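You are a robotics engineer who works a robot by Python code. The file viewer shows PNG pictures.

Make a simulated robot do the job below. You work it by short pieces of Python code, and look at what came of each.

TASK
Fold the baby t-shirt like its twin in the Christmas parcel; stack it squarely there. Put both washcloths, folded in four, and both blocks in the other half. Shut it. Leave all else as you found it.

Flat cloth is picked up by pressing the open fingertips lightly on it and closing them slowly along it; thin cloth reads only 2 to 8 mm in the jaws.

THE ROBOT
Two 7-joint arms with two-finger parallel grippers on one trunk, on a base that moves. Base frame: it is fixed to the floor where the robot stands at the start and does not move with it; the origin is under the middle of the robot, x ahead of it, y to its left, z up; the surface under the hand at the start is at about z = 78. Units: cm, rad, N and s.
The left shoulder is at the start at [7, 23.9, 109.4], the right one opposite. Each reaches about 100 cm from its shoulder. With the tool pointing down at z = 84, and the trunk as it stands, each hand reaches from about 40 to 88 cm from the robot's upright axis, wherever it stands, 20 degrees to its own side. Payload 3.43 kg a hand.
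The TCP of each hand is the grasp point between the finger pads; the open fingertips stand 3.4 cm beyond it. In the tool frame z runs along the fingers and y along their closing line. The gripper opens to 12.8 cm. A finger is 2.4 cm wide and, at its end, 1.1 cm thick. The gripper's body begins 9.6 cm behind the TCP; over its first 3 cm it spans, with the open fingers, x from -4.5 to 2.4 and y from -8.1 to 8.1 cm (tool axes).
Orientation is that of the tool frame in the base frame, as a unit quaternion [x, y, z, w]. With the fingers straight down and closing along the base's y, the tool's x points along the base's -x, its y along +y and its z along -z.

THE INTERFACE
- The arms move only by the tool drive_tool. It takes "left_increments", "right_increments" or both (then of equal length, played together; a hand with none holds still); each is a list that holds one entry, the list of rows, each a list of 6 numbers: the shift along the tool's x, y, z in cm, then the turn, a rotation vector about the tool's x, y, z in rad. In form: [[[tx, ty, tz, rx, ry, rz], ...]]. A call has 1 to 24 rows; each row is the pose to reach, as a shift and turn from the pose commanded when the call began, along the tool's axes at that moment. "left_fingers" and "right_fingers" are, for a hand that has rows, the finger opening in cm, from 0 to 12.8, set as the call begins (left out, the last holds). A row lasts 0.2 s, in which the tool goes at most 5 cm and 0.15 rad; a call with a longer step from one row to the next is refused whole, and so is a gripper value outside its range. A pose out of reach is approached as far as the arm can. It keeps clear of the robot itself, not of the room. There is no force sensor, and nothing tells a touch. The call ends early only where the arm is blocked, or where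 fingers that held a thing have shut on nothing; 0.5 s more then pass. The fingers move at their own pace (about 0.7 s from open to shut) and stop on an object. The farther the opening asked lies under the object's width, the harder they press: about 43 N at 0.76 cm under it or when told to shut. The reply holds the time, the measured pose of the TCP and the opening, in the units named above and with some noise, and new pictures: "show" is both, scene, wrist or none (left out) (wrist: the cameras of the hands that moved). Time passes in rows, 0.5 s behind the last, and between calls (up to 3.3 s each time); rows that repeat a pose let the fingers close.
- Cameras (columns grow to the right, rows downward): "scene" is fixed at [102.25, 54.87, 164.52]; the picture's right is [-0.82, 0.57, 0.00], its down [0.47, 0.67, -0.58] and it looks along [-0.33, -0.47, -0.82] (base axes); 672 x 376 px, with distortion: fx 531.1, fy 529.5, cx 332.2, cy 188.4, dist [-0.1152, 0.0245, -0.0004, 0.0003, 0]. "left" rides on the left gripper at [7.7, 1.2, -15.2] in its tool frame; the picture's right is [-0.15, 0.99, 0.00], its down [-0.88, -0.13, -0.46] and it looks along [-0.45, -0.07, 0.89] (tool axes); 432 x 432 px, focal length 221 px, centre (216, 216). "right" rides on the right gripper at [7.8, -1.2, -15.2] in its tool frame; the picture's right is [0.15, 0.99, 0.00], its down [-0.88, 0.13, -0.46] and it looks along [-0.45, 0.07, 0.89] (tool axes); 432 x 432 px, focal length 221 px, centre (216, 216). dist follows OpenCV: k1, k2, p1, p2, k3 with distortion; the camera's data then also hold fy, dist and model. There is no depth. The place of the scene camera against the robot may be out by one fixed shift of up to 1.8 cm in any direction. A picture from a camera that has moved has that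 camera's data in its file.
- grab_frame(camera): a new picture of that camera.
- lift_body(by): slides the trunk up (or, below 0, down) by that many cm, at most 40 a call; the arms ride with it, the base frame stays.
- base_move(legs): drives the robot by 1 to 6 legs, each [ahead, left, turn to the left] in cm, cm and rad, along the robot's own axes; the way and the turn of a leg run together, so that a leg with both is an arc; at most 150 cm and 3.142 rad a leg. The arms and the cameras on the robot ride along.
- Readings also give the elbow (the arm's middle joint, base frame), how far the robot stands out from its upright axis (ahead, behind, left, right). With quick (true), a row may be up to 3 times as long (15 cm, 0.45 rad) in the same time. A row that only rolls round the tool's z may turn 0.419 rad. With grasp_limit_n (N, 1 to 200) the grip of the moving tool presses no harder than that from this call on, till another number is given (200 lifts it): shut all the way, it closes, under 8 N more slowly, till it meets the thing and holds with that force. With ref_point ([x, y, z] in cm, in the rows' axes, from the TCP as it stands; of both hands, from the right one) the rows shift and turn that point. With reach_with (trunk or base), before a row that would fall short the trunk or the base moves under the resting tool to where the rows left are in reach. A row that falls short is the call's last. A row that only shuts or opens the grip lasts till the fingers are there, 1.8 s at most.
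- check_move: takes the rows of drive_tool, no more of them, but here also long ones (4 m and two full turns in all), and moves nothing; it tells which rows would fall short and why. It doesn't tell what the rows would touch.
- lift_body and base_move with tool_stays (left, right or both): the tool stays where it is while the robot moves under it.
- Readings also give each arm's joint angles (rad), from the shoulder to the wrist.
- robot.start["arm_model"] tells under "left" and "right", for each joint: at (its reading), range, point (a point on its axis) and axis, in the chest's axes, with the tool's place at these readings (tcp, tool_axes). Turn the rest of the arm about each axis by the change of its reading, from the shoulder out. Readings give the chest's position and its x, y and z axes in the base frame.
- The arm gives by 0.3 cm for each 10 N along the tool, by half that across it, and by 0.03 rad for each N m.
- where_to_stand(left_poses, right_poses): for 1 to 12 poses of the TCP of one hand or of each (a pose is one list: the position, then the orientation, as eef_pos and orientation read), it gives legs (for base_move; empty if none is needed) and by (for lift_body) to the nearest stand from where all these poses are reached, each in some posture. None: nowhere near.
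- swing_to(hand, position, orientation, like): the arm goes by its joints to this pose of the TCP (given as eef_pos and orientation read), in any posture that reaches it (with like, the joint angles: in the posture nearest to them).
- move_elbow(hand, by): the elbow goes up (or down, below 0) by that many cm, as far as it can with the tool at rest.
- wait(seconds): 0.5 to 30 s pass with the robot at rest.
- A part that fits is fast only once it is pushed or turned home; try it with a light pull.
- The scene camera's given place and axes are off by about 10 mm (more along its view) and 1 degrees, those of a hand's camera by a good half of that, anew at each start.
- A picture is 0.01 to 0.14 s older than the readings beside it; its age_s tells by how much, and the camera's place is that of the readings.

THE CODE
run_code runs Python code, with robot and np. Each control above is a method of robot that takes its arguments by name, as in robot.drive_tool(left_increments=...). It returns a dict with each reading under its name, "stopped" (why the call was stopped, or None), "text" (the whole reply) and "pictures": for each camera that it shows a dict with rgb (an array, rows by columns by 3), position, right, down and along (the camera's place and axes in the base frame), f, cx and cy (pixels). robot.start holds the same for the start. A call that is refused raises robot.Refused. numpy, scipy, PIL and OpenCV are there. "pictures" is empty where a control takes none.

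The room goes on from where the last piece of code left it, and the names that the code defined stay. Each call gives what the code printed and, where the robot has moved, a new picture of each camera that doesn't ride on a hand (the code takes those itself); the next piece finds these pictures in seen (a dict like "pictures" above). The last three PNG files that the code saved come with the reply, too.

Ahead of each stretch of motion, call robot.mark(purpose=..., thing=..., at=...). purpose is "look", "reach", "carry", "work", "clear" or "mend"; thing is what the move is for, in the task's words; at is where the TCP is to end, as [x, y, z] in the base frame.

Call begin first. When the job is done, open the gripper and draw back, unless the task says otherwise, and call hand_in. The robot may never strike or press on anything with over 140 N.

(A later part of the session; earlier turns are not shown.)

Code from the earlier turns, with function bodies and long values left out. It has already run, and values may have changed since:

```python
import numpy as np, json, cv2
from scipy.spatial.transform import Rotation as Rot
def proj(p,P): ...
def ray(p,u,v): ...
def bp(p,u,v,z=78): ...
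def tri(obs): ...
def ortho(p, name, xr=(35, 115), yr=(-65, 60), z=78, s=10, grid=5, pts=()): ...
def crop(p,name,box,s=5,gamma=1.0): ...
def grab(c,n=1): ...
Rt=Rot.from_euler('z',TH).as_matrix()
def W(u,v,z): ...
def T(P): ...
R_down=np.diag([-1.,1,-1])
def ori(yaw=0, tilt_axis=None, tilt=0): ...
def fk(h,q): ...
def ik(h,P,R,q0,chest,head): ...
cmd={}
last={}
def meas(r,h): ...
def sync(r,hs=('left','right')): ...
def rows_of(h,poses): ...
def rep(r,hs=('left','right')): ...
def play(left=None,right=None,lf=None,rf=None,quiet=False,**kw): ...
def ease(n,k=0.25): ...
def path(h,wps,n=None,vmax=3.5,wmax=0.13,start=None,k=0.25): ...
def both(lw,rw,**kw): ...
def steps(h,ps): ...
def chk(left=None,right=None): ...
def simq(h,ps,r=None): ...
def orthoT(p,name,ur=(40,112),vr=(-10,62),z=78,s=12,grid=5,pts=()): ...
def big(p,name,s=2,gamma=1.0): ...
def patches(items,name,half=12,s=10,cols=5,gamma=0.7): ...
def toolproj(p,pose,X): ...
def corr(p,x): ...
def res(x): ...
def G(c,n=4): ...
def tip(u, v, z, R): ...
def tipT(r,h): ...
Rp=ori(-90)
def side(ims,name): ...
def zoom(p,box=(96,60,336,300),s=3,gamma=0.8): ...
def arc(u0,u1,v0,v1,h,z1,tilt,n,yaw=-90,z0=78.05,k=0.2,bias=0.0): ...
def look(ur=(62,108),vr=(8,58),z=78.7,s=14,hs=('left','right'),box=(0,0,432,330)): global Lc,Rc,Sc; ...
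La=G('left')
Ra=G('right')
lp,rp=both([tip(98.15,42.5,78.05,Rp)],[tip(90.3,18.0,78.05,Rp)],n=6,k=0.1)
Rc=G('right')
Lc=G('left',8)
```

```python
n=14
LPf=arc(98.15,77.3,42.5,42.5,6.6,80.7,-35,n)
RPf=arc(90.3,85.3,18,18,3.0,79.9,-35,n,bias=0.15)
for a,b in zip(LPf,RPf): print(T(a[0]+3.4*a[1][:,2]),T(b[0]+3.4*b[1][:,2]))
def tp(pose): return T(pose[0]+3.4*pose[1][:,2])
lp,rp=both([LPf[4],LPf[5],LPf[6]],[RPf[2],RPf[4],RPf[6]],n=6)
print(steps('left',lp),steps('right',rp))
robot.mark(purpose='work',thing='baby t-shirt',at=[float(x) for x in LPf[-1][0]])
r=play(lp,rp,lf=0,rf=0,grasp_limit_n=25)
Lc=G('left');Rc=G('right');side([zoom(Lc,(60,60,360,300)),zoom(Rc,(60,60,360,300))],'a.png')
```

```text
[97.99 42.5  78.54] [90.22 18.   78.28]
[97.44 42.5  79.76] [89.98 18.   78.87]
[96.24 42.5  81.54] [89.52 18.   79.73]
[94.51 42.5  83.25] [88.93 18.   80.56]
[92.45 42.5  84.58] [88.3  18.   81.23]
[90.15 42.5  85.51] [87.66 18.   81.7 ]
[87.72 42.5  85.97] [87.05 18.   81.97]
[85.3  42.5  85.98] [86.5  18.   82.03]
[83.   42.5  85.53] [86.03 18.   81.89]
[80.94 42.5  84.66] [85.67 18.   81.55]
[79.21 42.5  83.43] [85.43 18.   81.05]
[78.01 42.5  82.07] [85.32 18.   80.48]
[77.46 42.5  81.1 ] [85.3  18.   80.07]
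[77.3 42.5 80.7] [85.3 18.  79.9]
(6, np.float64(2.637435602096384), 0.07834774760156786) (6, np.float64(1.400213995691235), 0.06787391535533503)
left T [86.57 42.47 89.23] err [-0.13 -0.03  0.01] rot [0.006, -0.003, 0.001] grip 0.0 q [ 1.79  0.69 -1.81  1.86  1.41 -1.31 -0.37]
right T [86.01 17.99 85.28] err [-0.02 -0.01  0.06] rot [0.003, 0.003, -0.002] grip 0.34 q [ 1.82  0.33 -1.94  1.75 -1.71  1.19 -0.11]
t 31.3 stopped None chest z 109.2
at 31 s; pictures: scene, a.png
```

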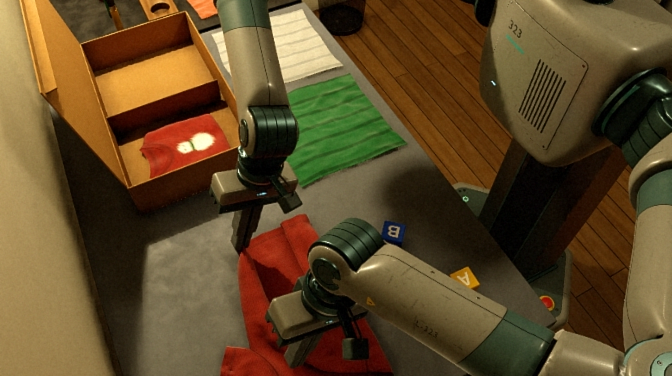

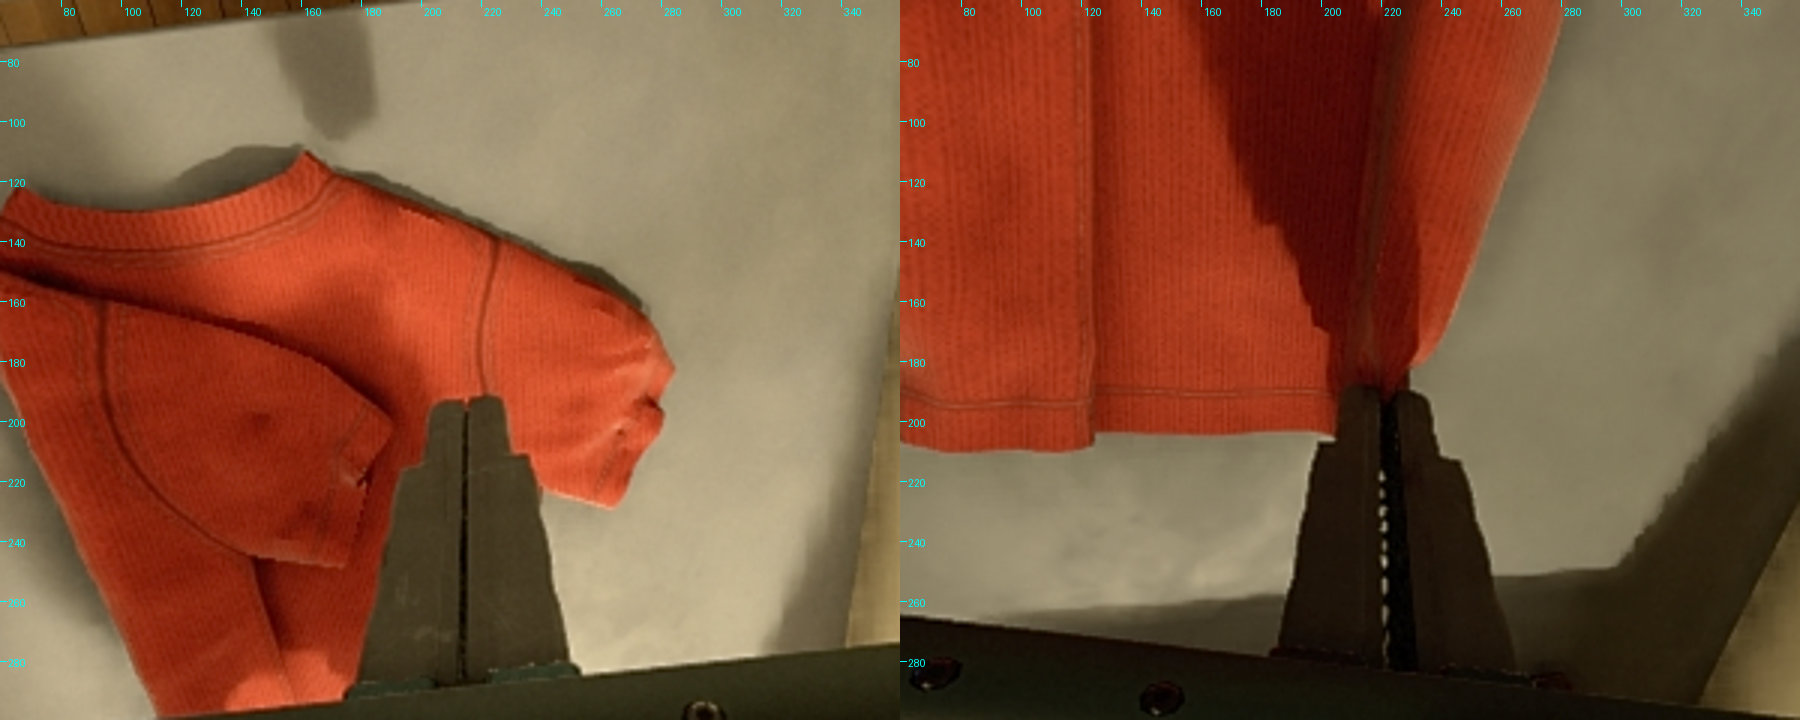

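```python
Lc=G('left',10); side([zoom(Lc,(200,120,300,250),7,0.7),orthoT(Lc,None,ur=(80,108),vr=(30,54),z=78.5,s=30,grid=2)],'a.png')
```

```text
at 31 s; pictures: a.png
```

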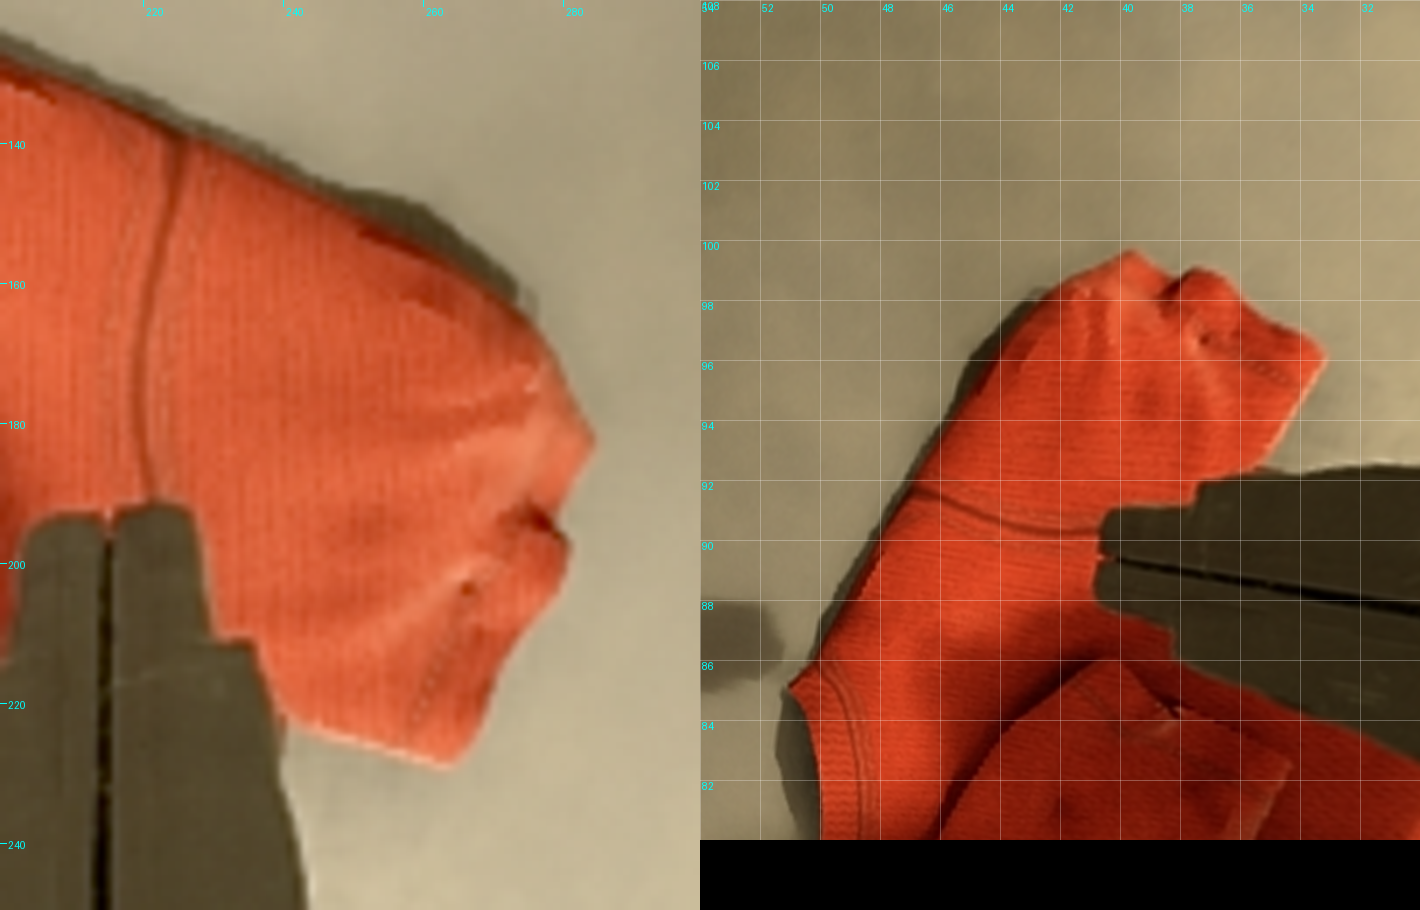

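```python
robot.mark(purpose='mend',thing='baby t-shirt',at=[float(x) for x in W(96.1,40.6,81.4)])
lp=path('left',[tip(95,40.9,83.5,ori(-90,[0,1,0],-3)),tip(96.15,40.6,80.5,Rp),tip(96.15,40.6,78.0,Rp)],vmax=2.4,k=0.3)
r=play(lp,lf=3.8)
La=G('left')
lp=path('left',[tip(94.8,40.6,78.03,Rp)],n=7,k=0.1)
r=play(lp+lp[-1:]*2,lf=0,grasp_limit_n=7)
Lc=G('left');side([zoom(La),zoom(Lc)],'a.png')
```

```text
left T [96.04 40.54 81.64] err [-0.11 -0.06  0.24] rot [0.003, 0.0, 0.001] grip 3.8 q [ 1.62  0.4  -1.79  1.13  1.7  -1.41 -0.85]
t 33.4 stopped None chest z 109.17
left T [94.74 40.53 81.64] err [-0.06 -0.07  0.21] rot [-0.001, 0.001, 0.001] grip 0.37 q [ 1.62  0.43 -1.79  1.2   1.69 -1.41 -0.81]
t 35.7 stopped None chest z 109.16
at 36 s; pictures: scene, a.png
```

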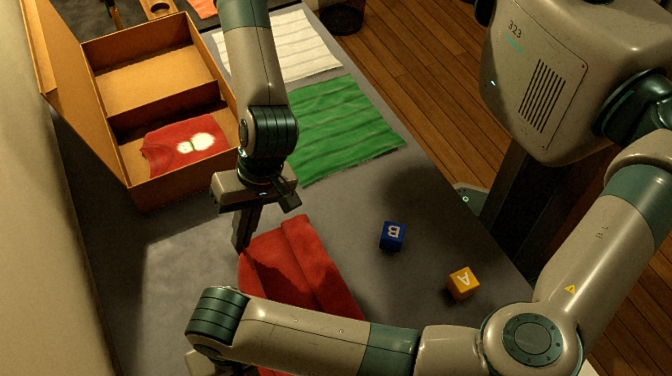

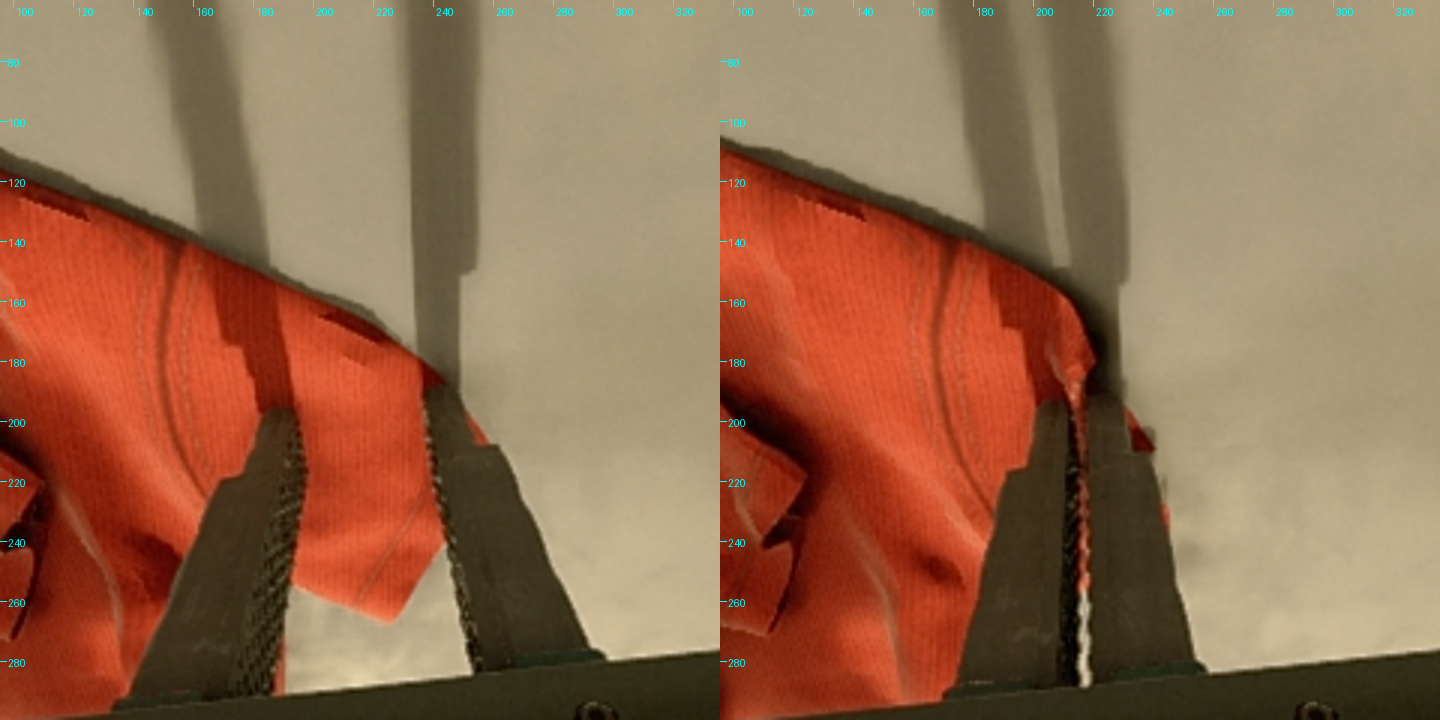

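```python
n=13
lp=arc(94.8,80.7,40.6,42.3,5.0,80.7,-35,n)
rp=[cmd['right']]*4+path('right',RPf[8:],n=n-4,k=0.3)
print(steps('left',lp),steps('right',rp))
robot.mark(purpose='work',thing='baby t-shirt',at=[float(x) for x in lp[-1][0]])
r=play(lp,rp,lf=0,rf=0,grasp_limit_n=25)
look(ur=(66,98),vr=(10,56),z=79,s=19)
```

```text
(13, np.float64(2.0449799952020187), 0.05873704213442466) (13, np.float64(0.6472918381938542), 0.04848136811095359)
left T [78.6  42.3  83.56] err [-0.15  0.    0.07] rot [-0.0, -0.002, 0.0] grip 0.35 q [ 1.68  0.79 -1.91  2.31  0.81 -1.35  0.11]
right T [83.4  18.   82.73] err [ 0.05 -0.    0.04] rot [0.0, 0.004, -0.001] grip 0.34 q [ 1.78  0.33 -2.03  2.02 -2.2   1.25  0.32]
t 38.9 stopped None chest z 109.26
at 39 s; pictures: scene, a.png, b.png, c.png
```

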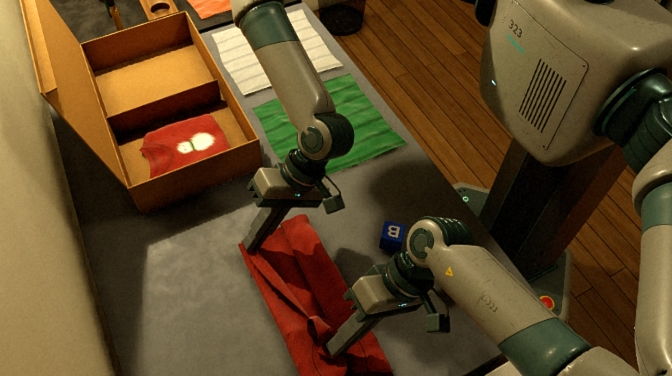

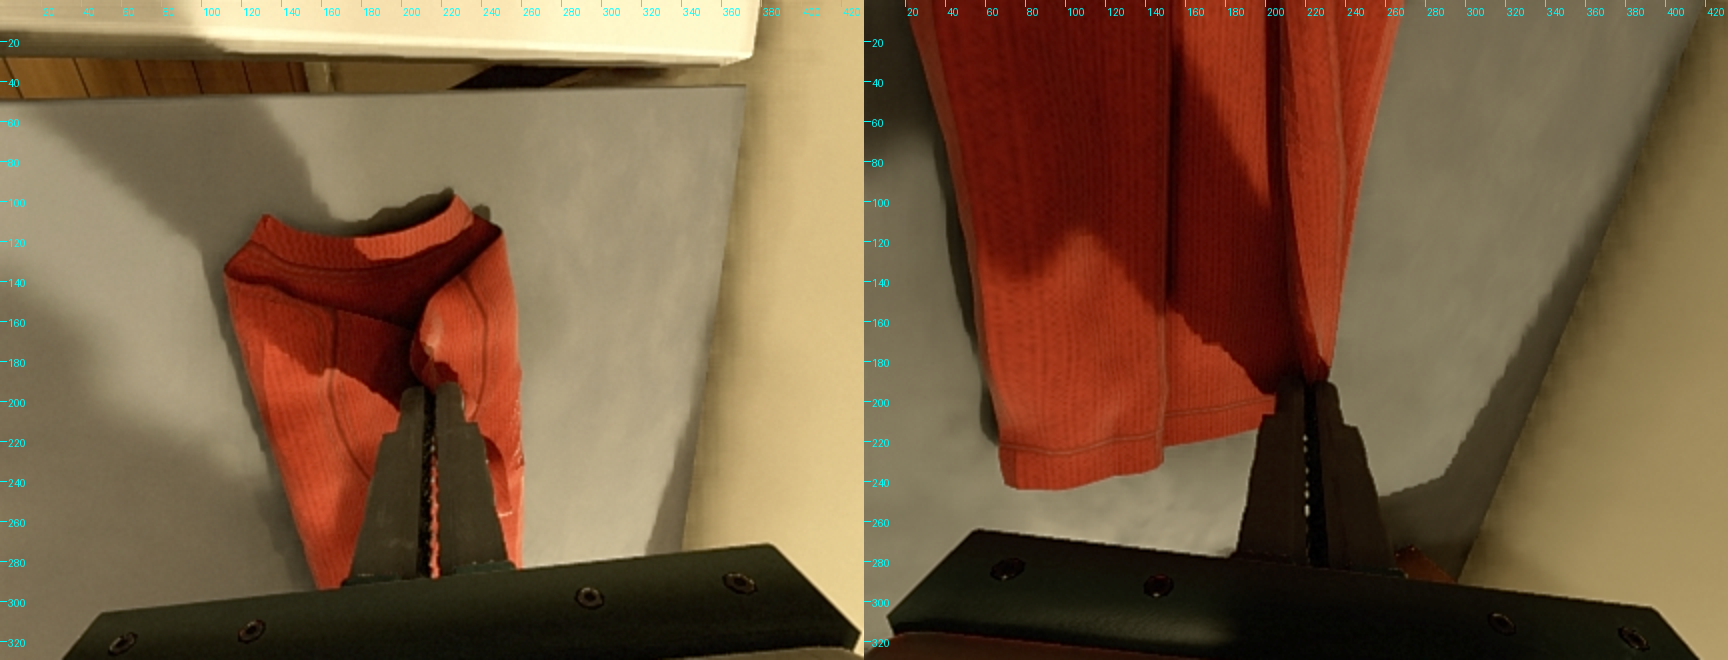

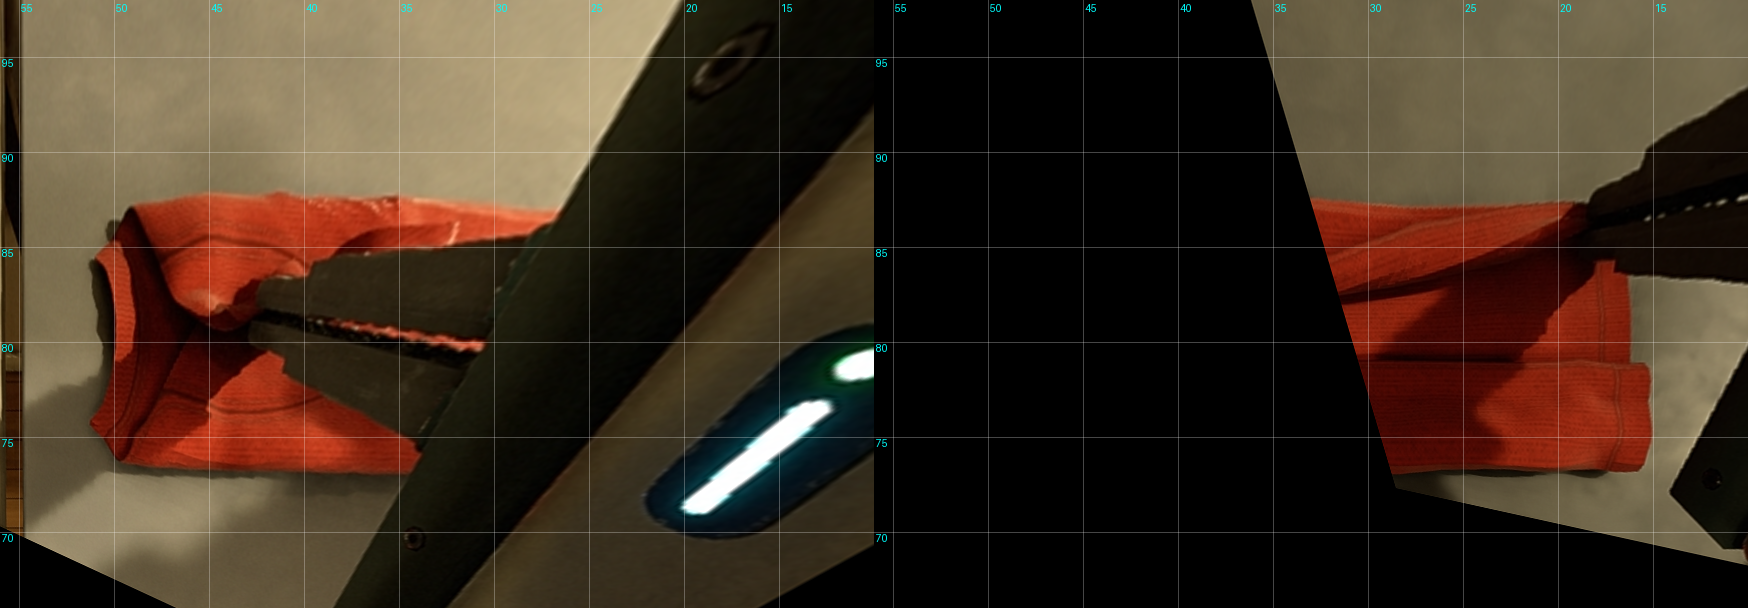

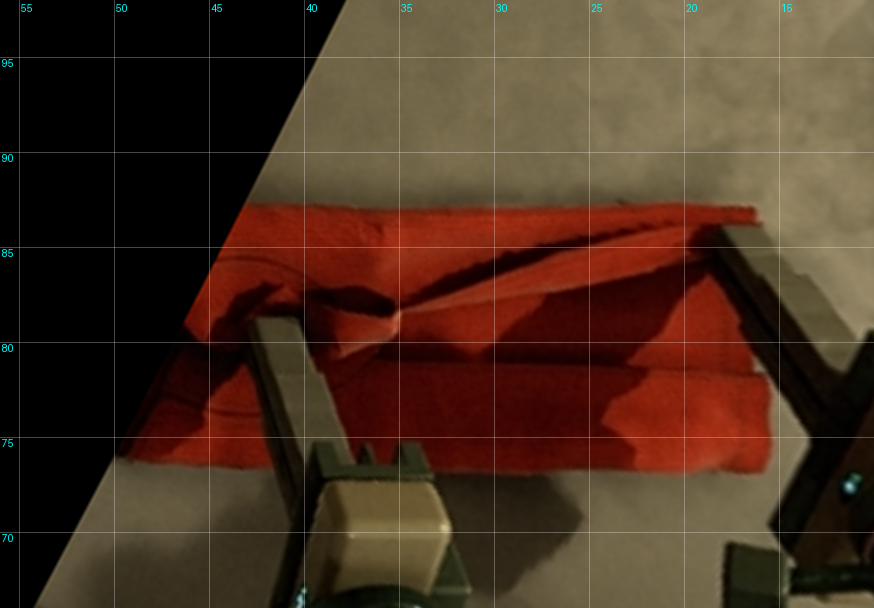

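```python
def Rv(t): return ori(-90,[0,1,0],t)
robot.mark(purpose='clear',thing='baby t-shirt',at=[float(x) for x in W(74,42,93)])
lp,rp=both([tip(80.0,42.0,81.0,Rv(-22)),tip(77.5,41.6,80.4,Rv(-8)),tip(72.5,41.6,80.2,Rv(0)),tip(71,42,83,Rv(0)),tip(76,44,90,Rv(0))],
           [tip(82,18,81.2,Rv(-35)),tip(78,18,84,Rv(-22)),tip(74.5,20,90,Rv(0))],vmax=2.2,k=0.2)
lp=[cmd['left']]+lp;rp=[cmd['right']]+rp
chk(lp,rp)
r=play(lp,rp,lf=3.4,rf=3.2)
look(ur=(66,98),vr=(10,56),z=79,s=19)
```

```text
left (15, np.float64(2.319867151528885), 0.12946197028264397)
right (15, np.float64(1.4205591874924812), 0.07455700901217785)
every row is in reach
left T [75.85 44.02 93.43] err [-0.15  0.02  0.03] rot [0.0, 0.0, -0.002] grip 3.45 q [ 1.89  0.77 -1.78  1.97  1.78 -1.49 -0.4 ]
right T [74.47 19.96 93.43] err [-0.03 -0.04  0.03] rot [-0.001, -0.007, 0.001] grip 3.25 q [ 1.91  0.34 -1.79  1.85 -1.3   1.39 -0.12]
t 42.8 stopped None chest z 109.29
at 43 s; pictures: scene, a.png, b.png, c.png
```

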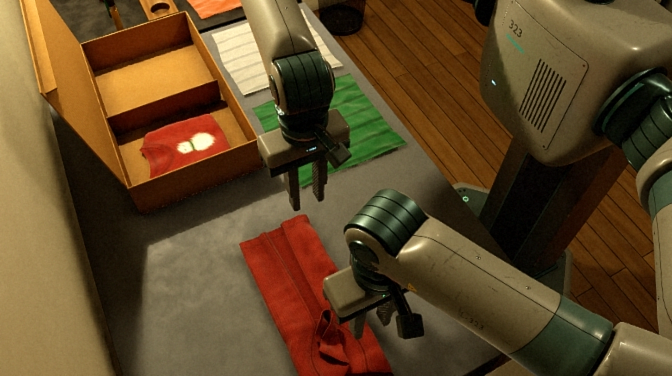

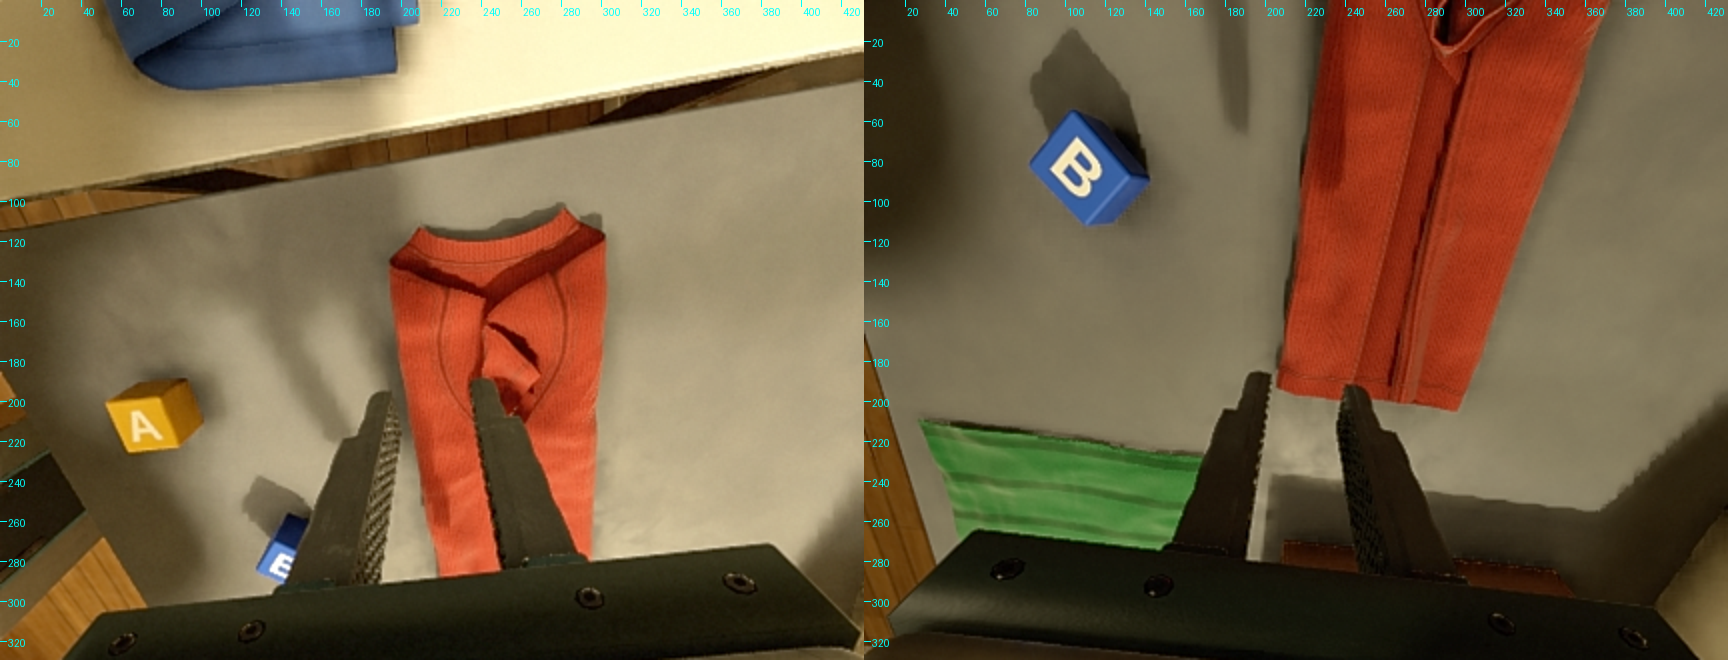

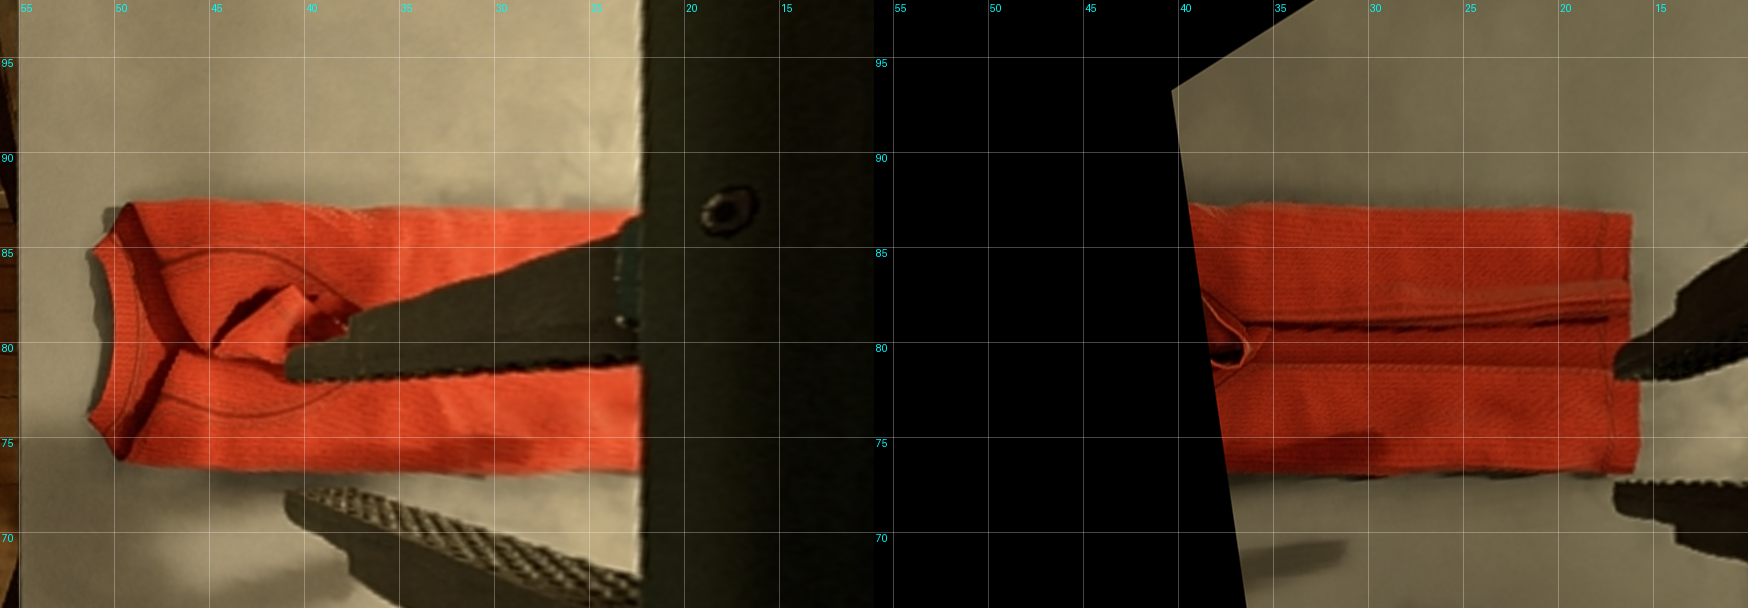

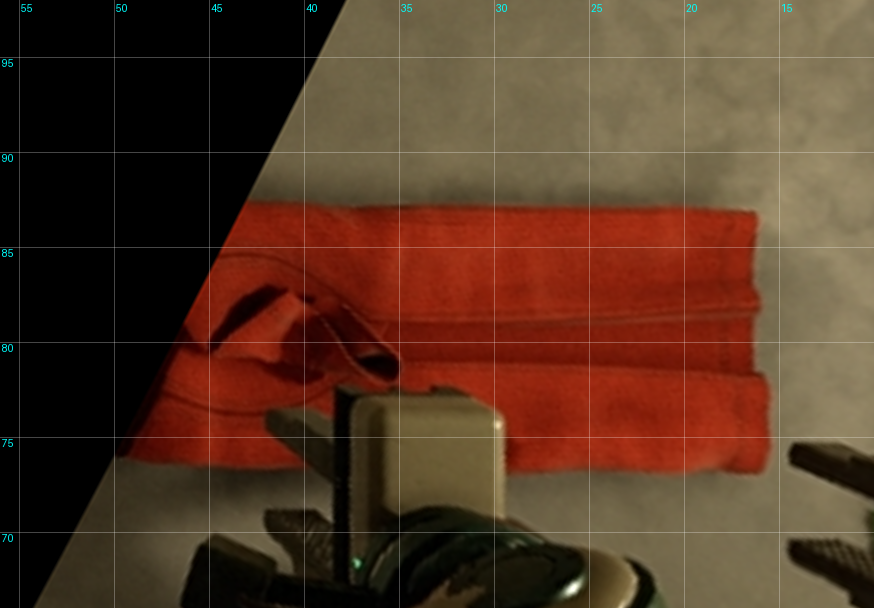

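```python
Lc=G('left',12);Sc=G('scene',12);Rc=G('right',8)
side([zoom(Lc,(200,130,300,230),8,0.7),zoom(Sc,(290,290,390,376),9,0.6)],'a.png')
zoom(Rc,(240,0,360,60),8,0.7).save('b.png')
```

```text
at 43 s; pictures: a.png, b.png
```

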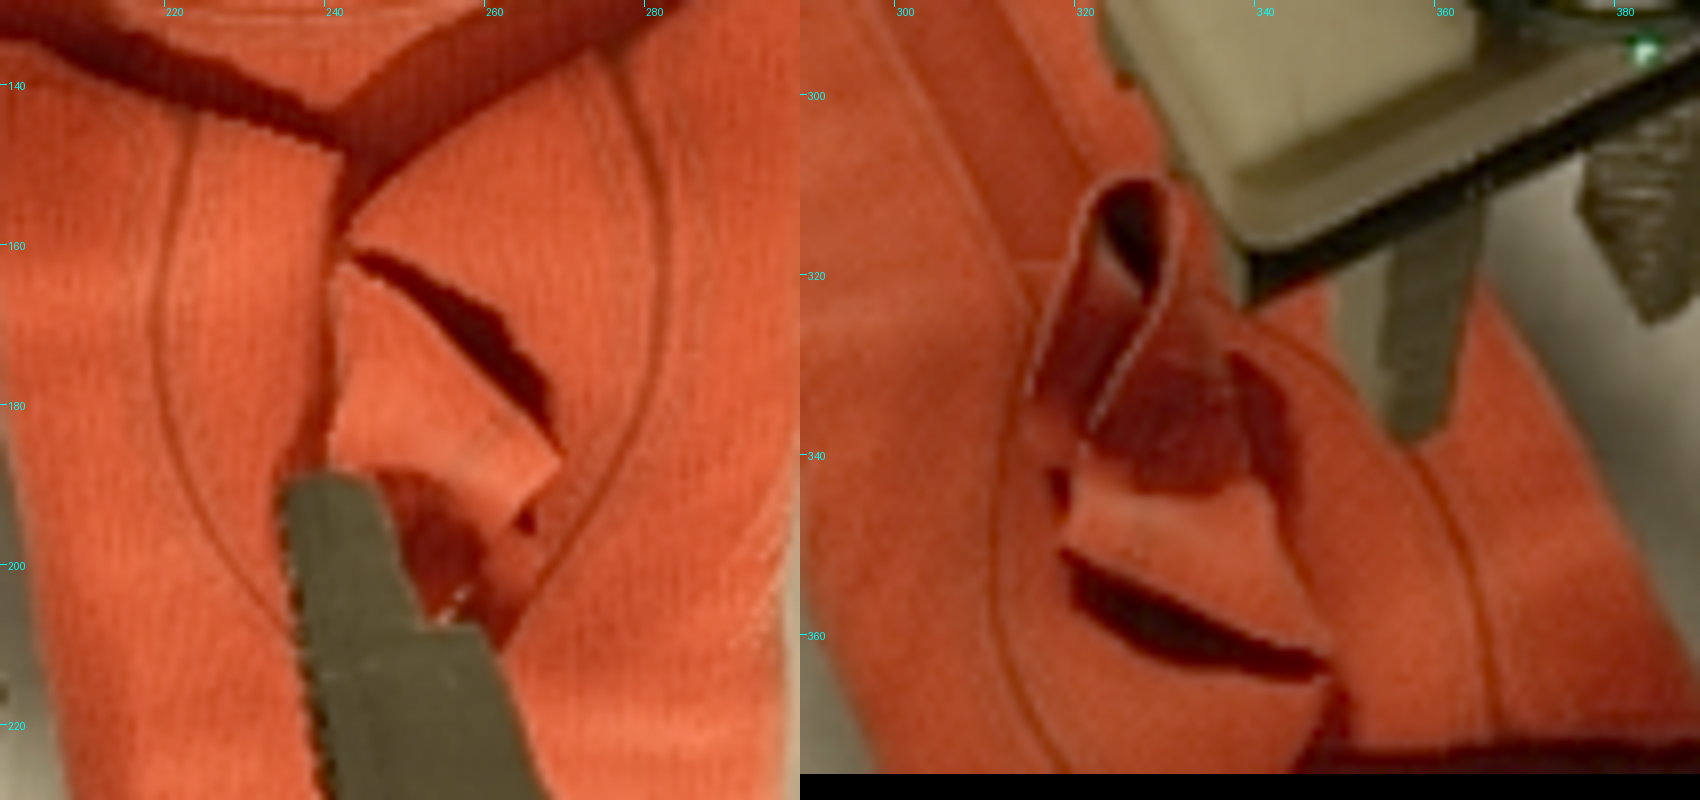

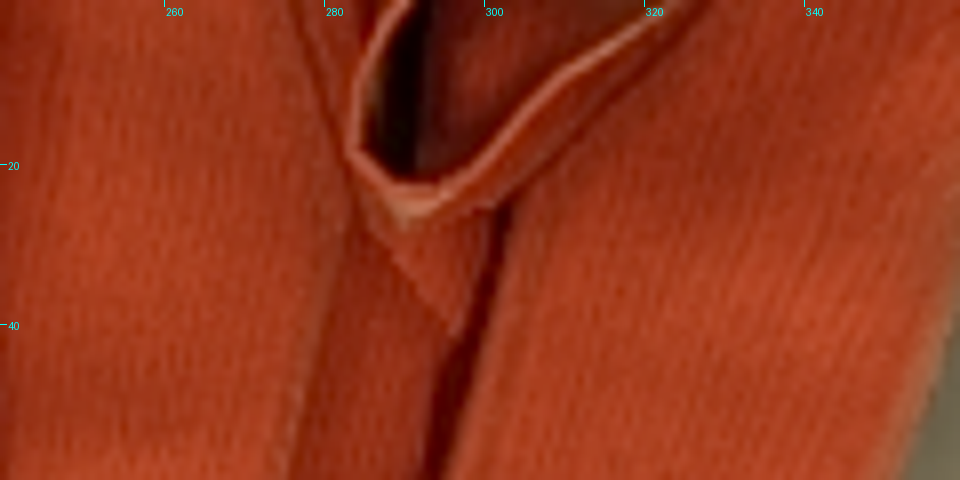

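```python
for n,o in [('tip',[(Lc,269.5,186.5),(Sc,318.5,350)]),('crease top',[(Lc,242.5,161),(Sc,348.5,363)]),('cuff low',[(Rc,290,24),(Sc,326,309)]),('cuff mid',[(Lc,256,205),(Sc,322,336)])]:
    X,e=tri(o);print(n,T(X),e)
```

```text
tip [82.84 41.05 79.82] [array([0. , 0.1]), array([0., 0.])]
crease top [79.47 45.04 79.44] [array([ 0., -0.]), array([ 0., -0.])]
cuff low [78.94 35.8  81.46] [array([-0.8, -1. ]), array([-0.7, -0.1])]
cuff mid [81.01 38.68 79.38] [array([ 0.9, -2.5]), array([ 0. , -2.4])]
at 43 s; pictures: none, as the robot has not moved
```

```python
robot.mark(purpose='mend',thing='baby t-shirt',at=[float(x) for x in W(73,42,88)])
p1=path('left',[tip(84,40.6,84,Rp),tip(84.9,40.2,81,Rp),tip(84.8,40.2,79.25,Rp)],vmax=3.2,k=0.3)
p2=path('left',[tip(80,40.2,79.3,Rp),tip(75.2,40.6,79.4,Rp),tip(73,41,81.5,Rp),tip(73,44,88,Rp)],vmax=1.9,start=p1[-1],k=0.2)
print(steps('left',p1+p2))
r=play(p1+p2,lf=0)
Lc=G('left',8);Sc=G('scene',8)
side([zoom(Lc,(180,90,340,250),5,0.7),zoom(Sc,(270,256,410,376),6,0.6)],'a.png')
orthoT(Lc,'b.png',ur=(66,98),vr=(20,56),z=79,s=22)
```

```text
(21, np.float64(3.284555057209046), 1.938090586057955e-16)
left T [72.86 44.   91.48] err [-0.14 -0.    0.08] rot [0.003, -0.003, -0.004] grip 0.0 q [ 1.89  0.79 -1.81  2.08  1.75 -1.46 -0.33]
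t 47.4 stopped None chest z 109.24
at 47 s; pictures: scene, a.png, b.png
```

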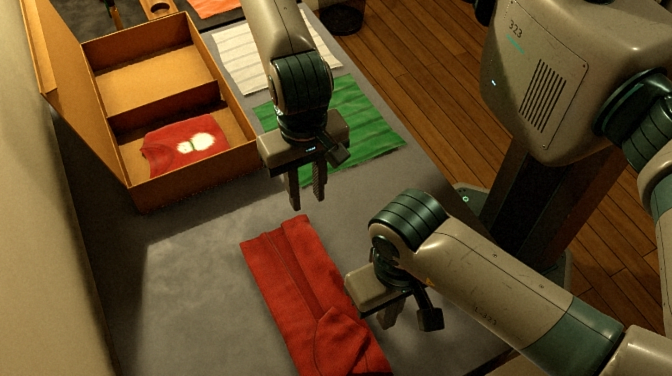

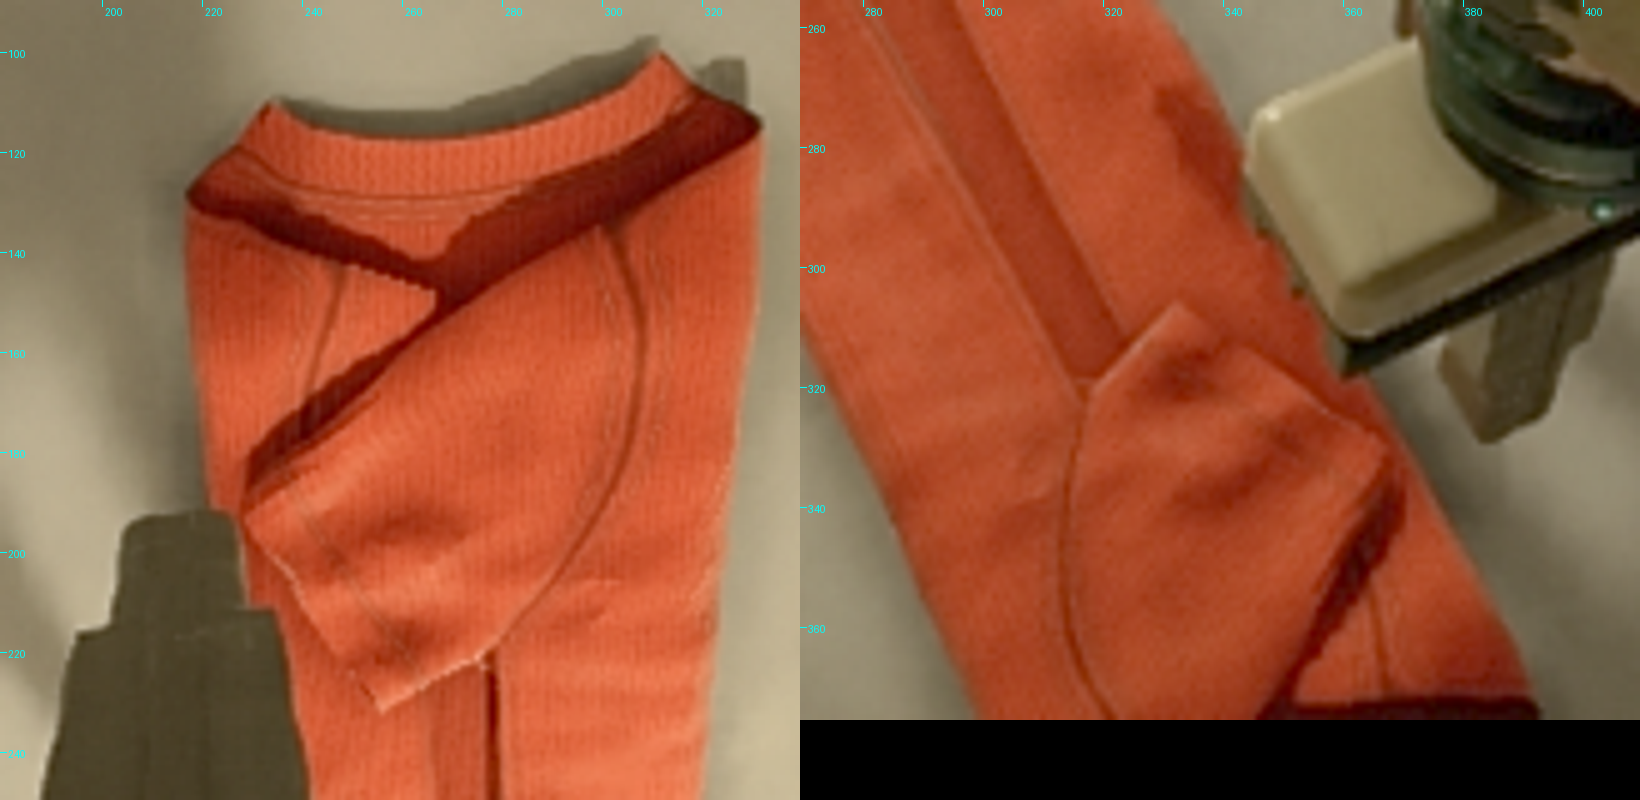

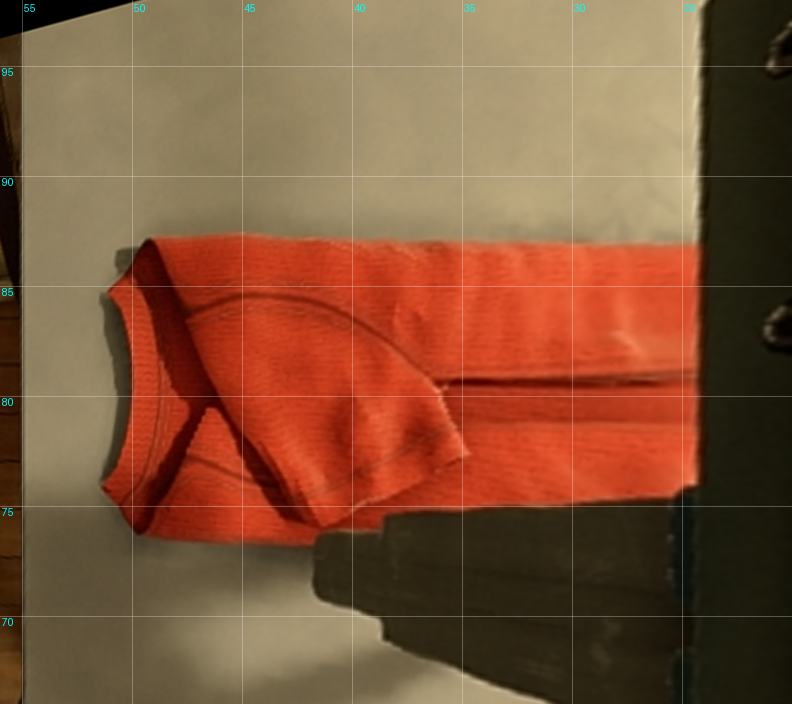

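```python
def oriX(yaw,lu=0,lv=0):
    # lu: top of the hand leans toward +u (deg); lv: toward +v (deg)
    R=Rot.from_euler('z',np.radians(yaw)).as_matrix()@R_down
    return Rt@Rot.from_euler('x',-np.radians(lv)).as_matrix()@Rot.from_euler('y',np.radians(lu)).as_matrix()@R
RL=lambda lv: oriX(-180,6,lv); RR=lambda lv: oriX(0,-6,lv)
lw=[tip(81,47,89,oriX(-135,3,1)),tip(86.5,48.4,86.5,oriX(-178,6,3)),tip(85.6,48.4,81.5,RL(3))]
rw=[tip(73,27,90,oriX(-45,-3,1)),tip(72.5,38,87.5,oriX(-2,-6,3)),tip(74.5,47.3,84,RR(3)),tip(75,48.4,81.5,RR(3))]
lp,rp=both(lw,rw,vmax=3.6,wmax=0.14,k=0.2)
chk(lp,rp)
print(simq('left',lp)[-1],simq('right',rp)[-1])
def arcv(u,v0,v1,h,z0,z1,Rf,t0,t1,n,k=0.2,u1=None):
    out=[]
    for s in ease(n,k):
        a=np.pi*s; f=0.65*(1-np.cos(a))/2+0.35*s
        z=z0+(z1-z0)*s+h*max(np.sin(a),0)**0.9
        out.append(tip(u if u1 is None else u+(u1-u)*f,v0+(v1-v0)*f,z,Rf(t0+(t1-t0)*s)))
    return out
la=arcv(85.6,46.9,20.3,9.8,78.3,80.7,RL,3,-30,6);ra=arcv(75,46.9,20.3,9.8,78.3,80.7,RR,3,-30,6)
chk([lp[8],lp[-1]]+la,[rp[8],rp[-1]]+ra)
print(simq('left',lp+la)[-6:],simq('right',rp+ra)[-6:])
```

```text
left (19, np.float64(2.1698183523904064), 0.11453850377398732)
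right (19, np.float64(3.8503958219833665), 0.1345775607309797)
every row is in reach
[ 1.64  0.69 -1.73  1.49  1.75 -1.51 -2.37  0.  ] [ 1.69 -0.37 -1.77  1.15 -1.47  1.44 -1.64  0.  ]
left (8, np.float64(9.022037469518821), 0.813147171969313)
right (8, np.float64(21.31760499184601), 0.9550702895750768)
every row is in reach
[[ 1.65  0.63 -1.74  1.49  1.73 -1.52 -2.3   0.  ]
 [ 1.75  0.48 -1.75  1.46  1.76 -1.64 -2.18  0.  ]
 [ 1.78  0.27 -1.77  1.35  1.78 -1.74 -2.09  0.  ]
 [ 1.76  0.04 -1.81  1.17  1.77 -1.8  -2.05  0.  ]
 [ 1.68 -0.16 -1.88  0.94  1.72 -1.84 -2.07  0.  ]
 [ 1.63 -0.24 -1.93  0.83  1.69 -1.84 -2.1   0.  ]] [[ 1.69 -0.26 -1.76  1.3  -1.5   1.39 -1.58  0.  ]
 [ 1.76 -0.06 -1.68  1.55 -1.49  1.34 -1.53  0.  ]
 [ 1.76  0.19 -1.64  1.79 -1.51  1.27 -1.52  0.  ]
 [ 1.7   0.43 -1.63  1.97 -1.56  1.17 -1.57  0.  ]
 [ 1.58  0.62 -1.64  2.05 -1.64  1.03 -1.66  0.  ]
 [ 1.51  0.67 -1.66  2.06 -1.69  0.95 -1.71  0.  ]]
at 47 s; pictures: scene
```

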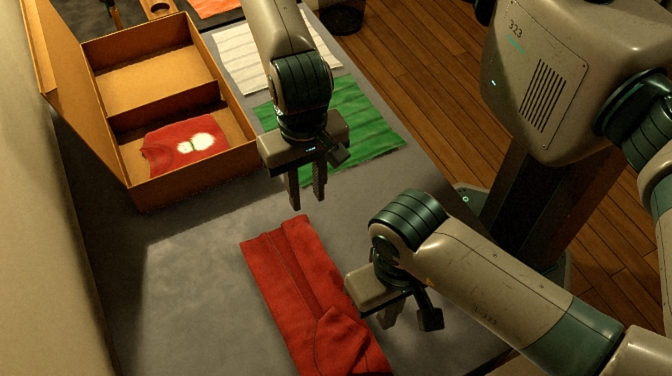

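```python
def skel(h,q,r=None):
    r=r or last['r']; Rc_=Rot.from_euler('z',r['robot x, y, heading'][2]).as_matrix(); c=np.array(r['chest position'])
    p,R,pts=fk(h,q); return [Rc_@x+c for x in (pts[1],pts[3],pts[5],p-9.6*R[:,2])]
def segd(a,b,c,d):
    t=np.linspace(0,1,25)[:,None]; A=a+(b-a)*t;B=c+(d-c)*t
    return np.linalg.norm(A[:,None]-B[None],axis=2).min()
def gap(lp,rp):
    out=[]
    for ql,qr in zip(simq('left',lp),simq('right',rp)):
        a=skel('left',ql[:7]);b=skel('right',qr[:7])
        out.append([segd(a[1],a[2],b[1],b[2]),segd(a[1],a[2],b[2],b[3]),segd(a[2],a[3],b[1],b[2]),segd(a[2],a[3],b[2],b[3])])
    return np.array(out)
g=gap(lp+la,rp+ra); print(g[12:])
if g.min()>11.5:
    robot.mark(purpose='reach',thing='baby t-shirt',at=[float(x) for x in lp[-1][0]])
    r=play(lp,rp,lf=3.8,rf=3.8)
    look(ur=(66,94),vr=(30,58),z=78.8,s=25)
```

```text
[[19.84 19.84 20.77 18.79]
 [18.28 18.28 20.38 18.08]
 [15.35 15.35 19.06 16.52]
 [12.62 12.62 17.73 15.04]
 [11.21 11.21 16.89 14.06]
 [10.59 10.59 16.35 13.5 ]
 [10.41 10.41 16.16 13.32]
 [11.23 11.23 16.16 13.32]
 [12.37 12.31 16.16 13.32]
 [13.24 13.04 16.16 13.32]
 [13.58 13.28 16.16 13.32]
 [13.37 12.97 16.16 13.32]
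 [13.12 12.72 16.16 13.32]]
at 47 s; pictures: none, as the robot has not moved
```

```python
RL=lambda lv: oriX(-180,7,lv); RR=lambda lv: oriX(0,-9,lv)
lw=[tip(81,47,89,oriX(-135,3,2)),tip(86.5,48.4,86.5,oriX(-178,7,5)),tip(85.5,48.4,81.5,RL(5))]
rw=[tip(73,27,90,oriX(-45,-4,0)),tip(72.5,38,87.5,oriX(-2,-9,1)),tip(74.6,47.3,84,RR(1)),tip(75.2,48.4,81.5,RR(1))]
lp,rp=both(lw,rw,vmax=3.6,wmax=0.14,k=0.2)
la=arcv(85.5,46.9,20.3,9.8,78.3,80.7,RL,5,-28,6);ra=arcv(75.2,46.9,20.3,9.8,78.3,80.7,RR,1,-32,6)
g=gap(lp+la,rp+ra); print(g.min(0)); chk(lp,rp)
if g.min()>12:
    robot.mark(purpose='reach',thing='baby t-shirt',at=[float(x) for x in lp[-1][0]])
    r=play(lp,rp,lf=3.8,rf=3.8)
    look(ur=(66,94),vr=(30,58),z=78.8,s=25)
```

```text
[12.52 12.52 17.76 13.95]
left (19, np.float64(2.177390727201685), 0.1149224462592708)
right (19, np.float64(3.859854205438281), 0.13483636335686142)
every row is in reach
left T [85.77 48.71 84.89] err [-0.14  0.01  0.03] rot [0.001, 0.003, -0.001] grip 3.8 q [ 1.65  0.71 -1.72  1.5   1.78 -1.51 -2.38]
right T [74.64 48.49 84.89] err [-0.03  0.03  0.03] rot [0.005, -0.002, -0.001] grip 3.84 q [ 1.72 -0.33 -1.77  1.26 -1.52  1.39 -1.56]
t 51.6 stopped None chest z 108.94
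at 52 s; pictures: scene, a.png, b.png, c.png
```

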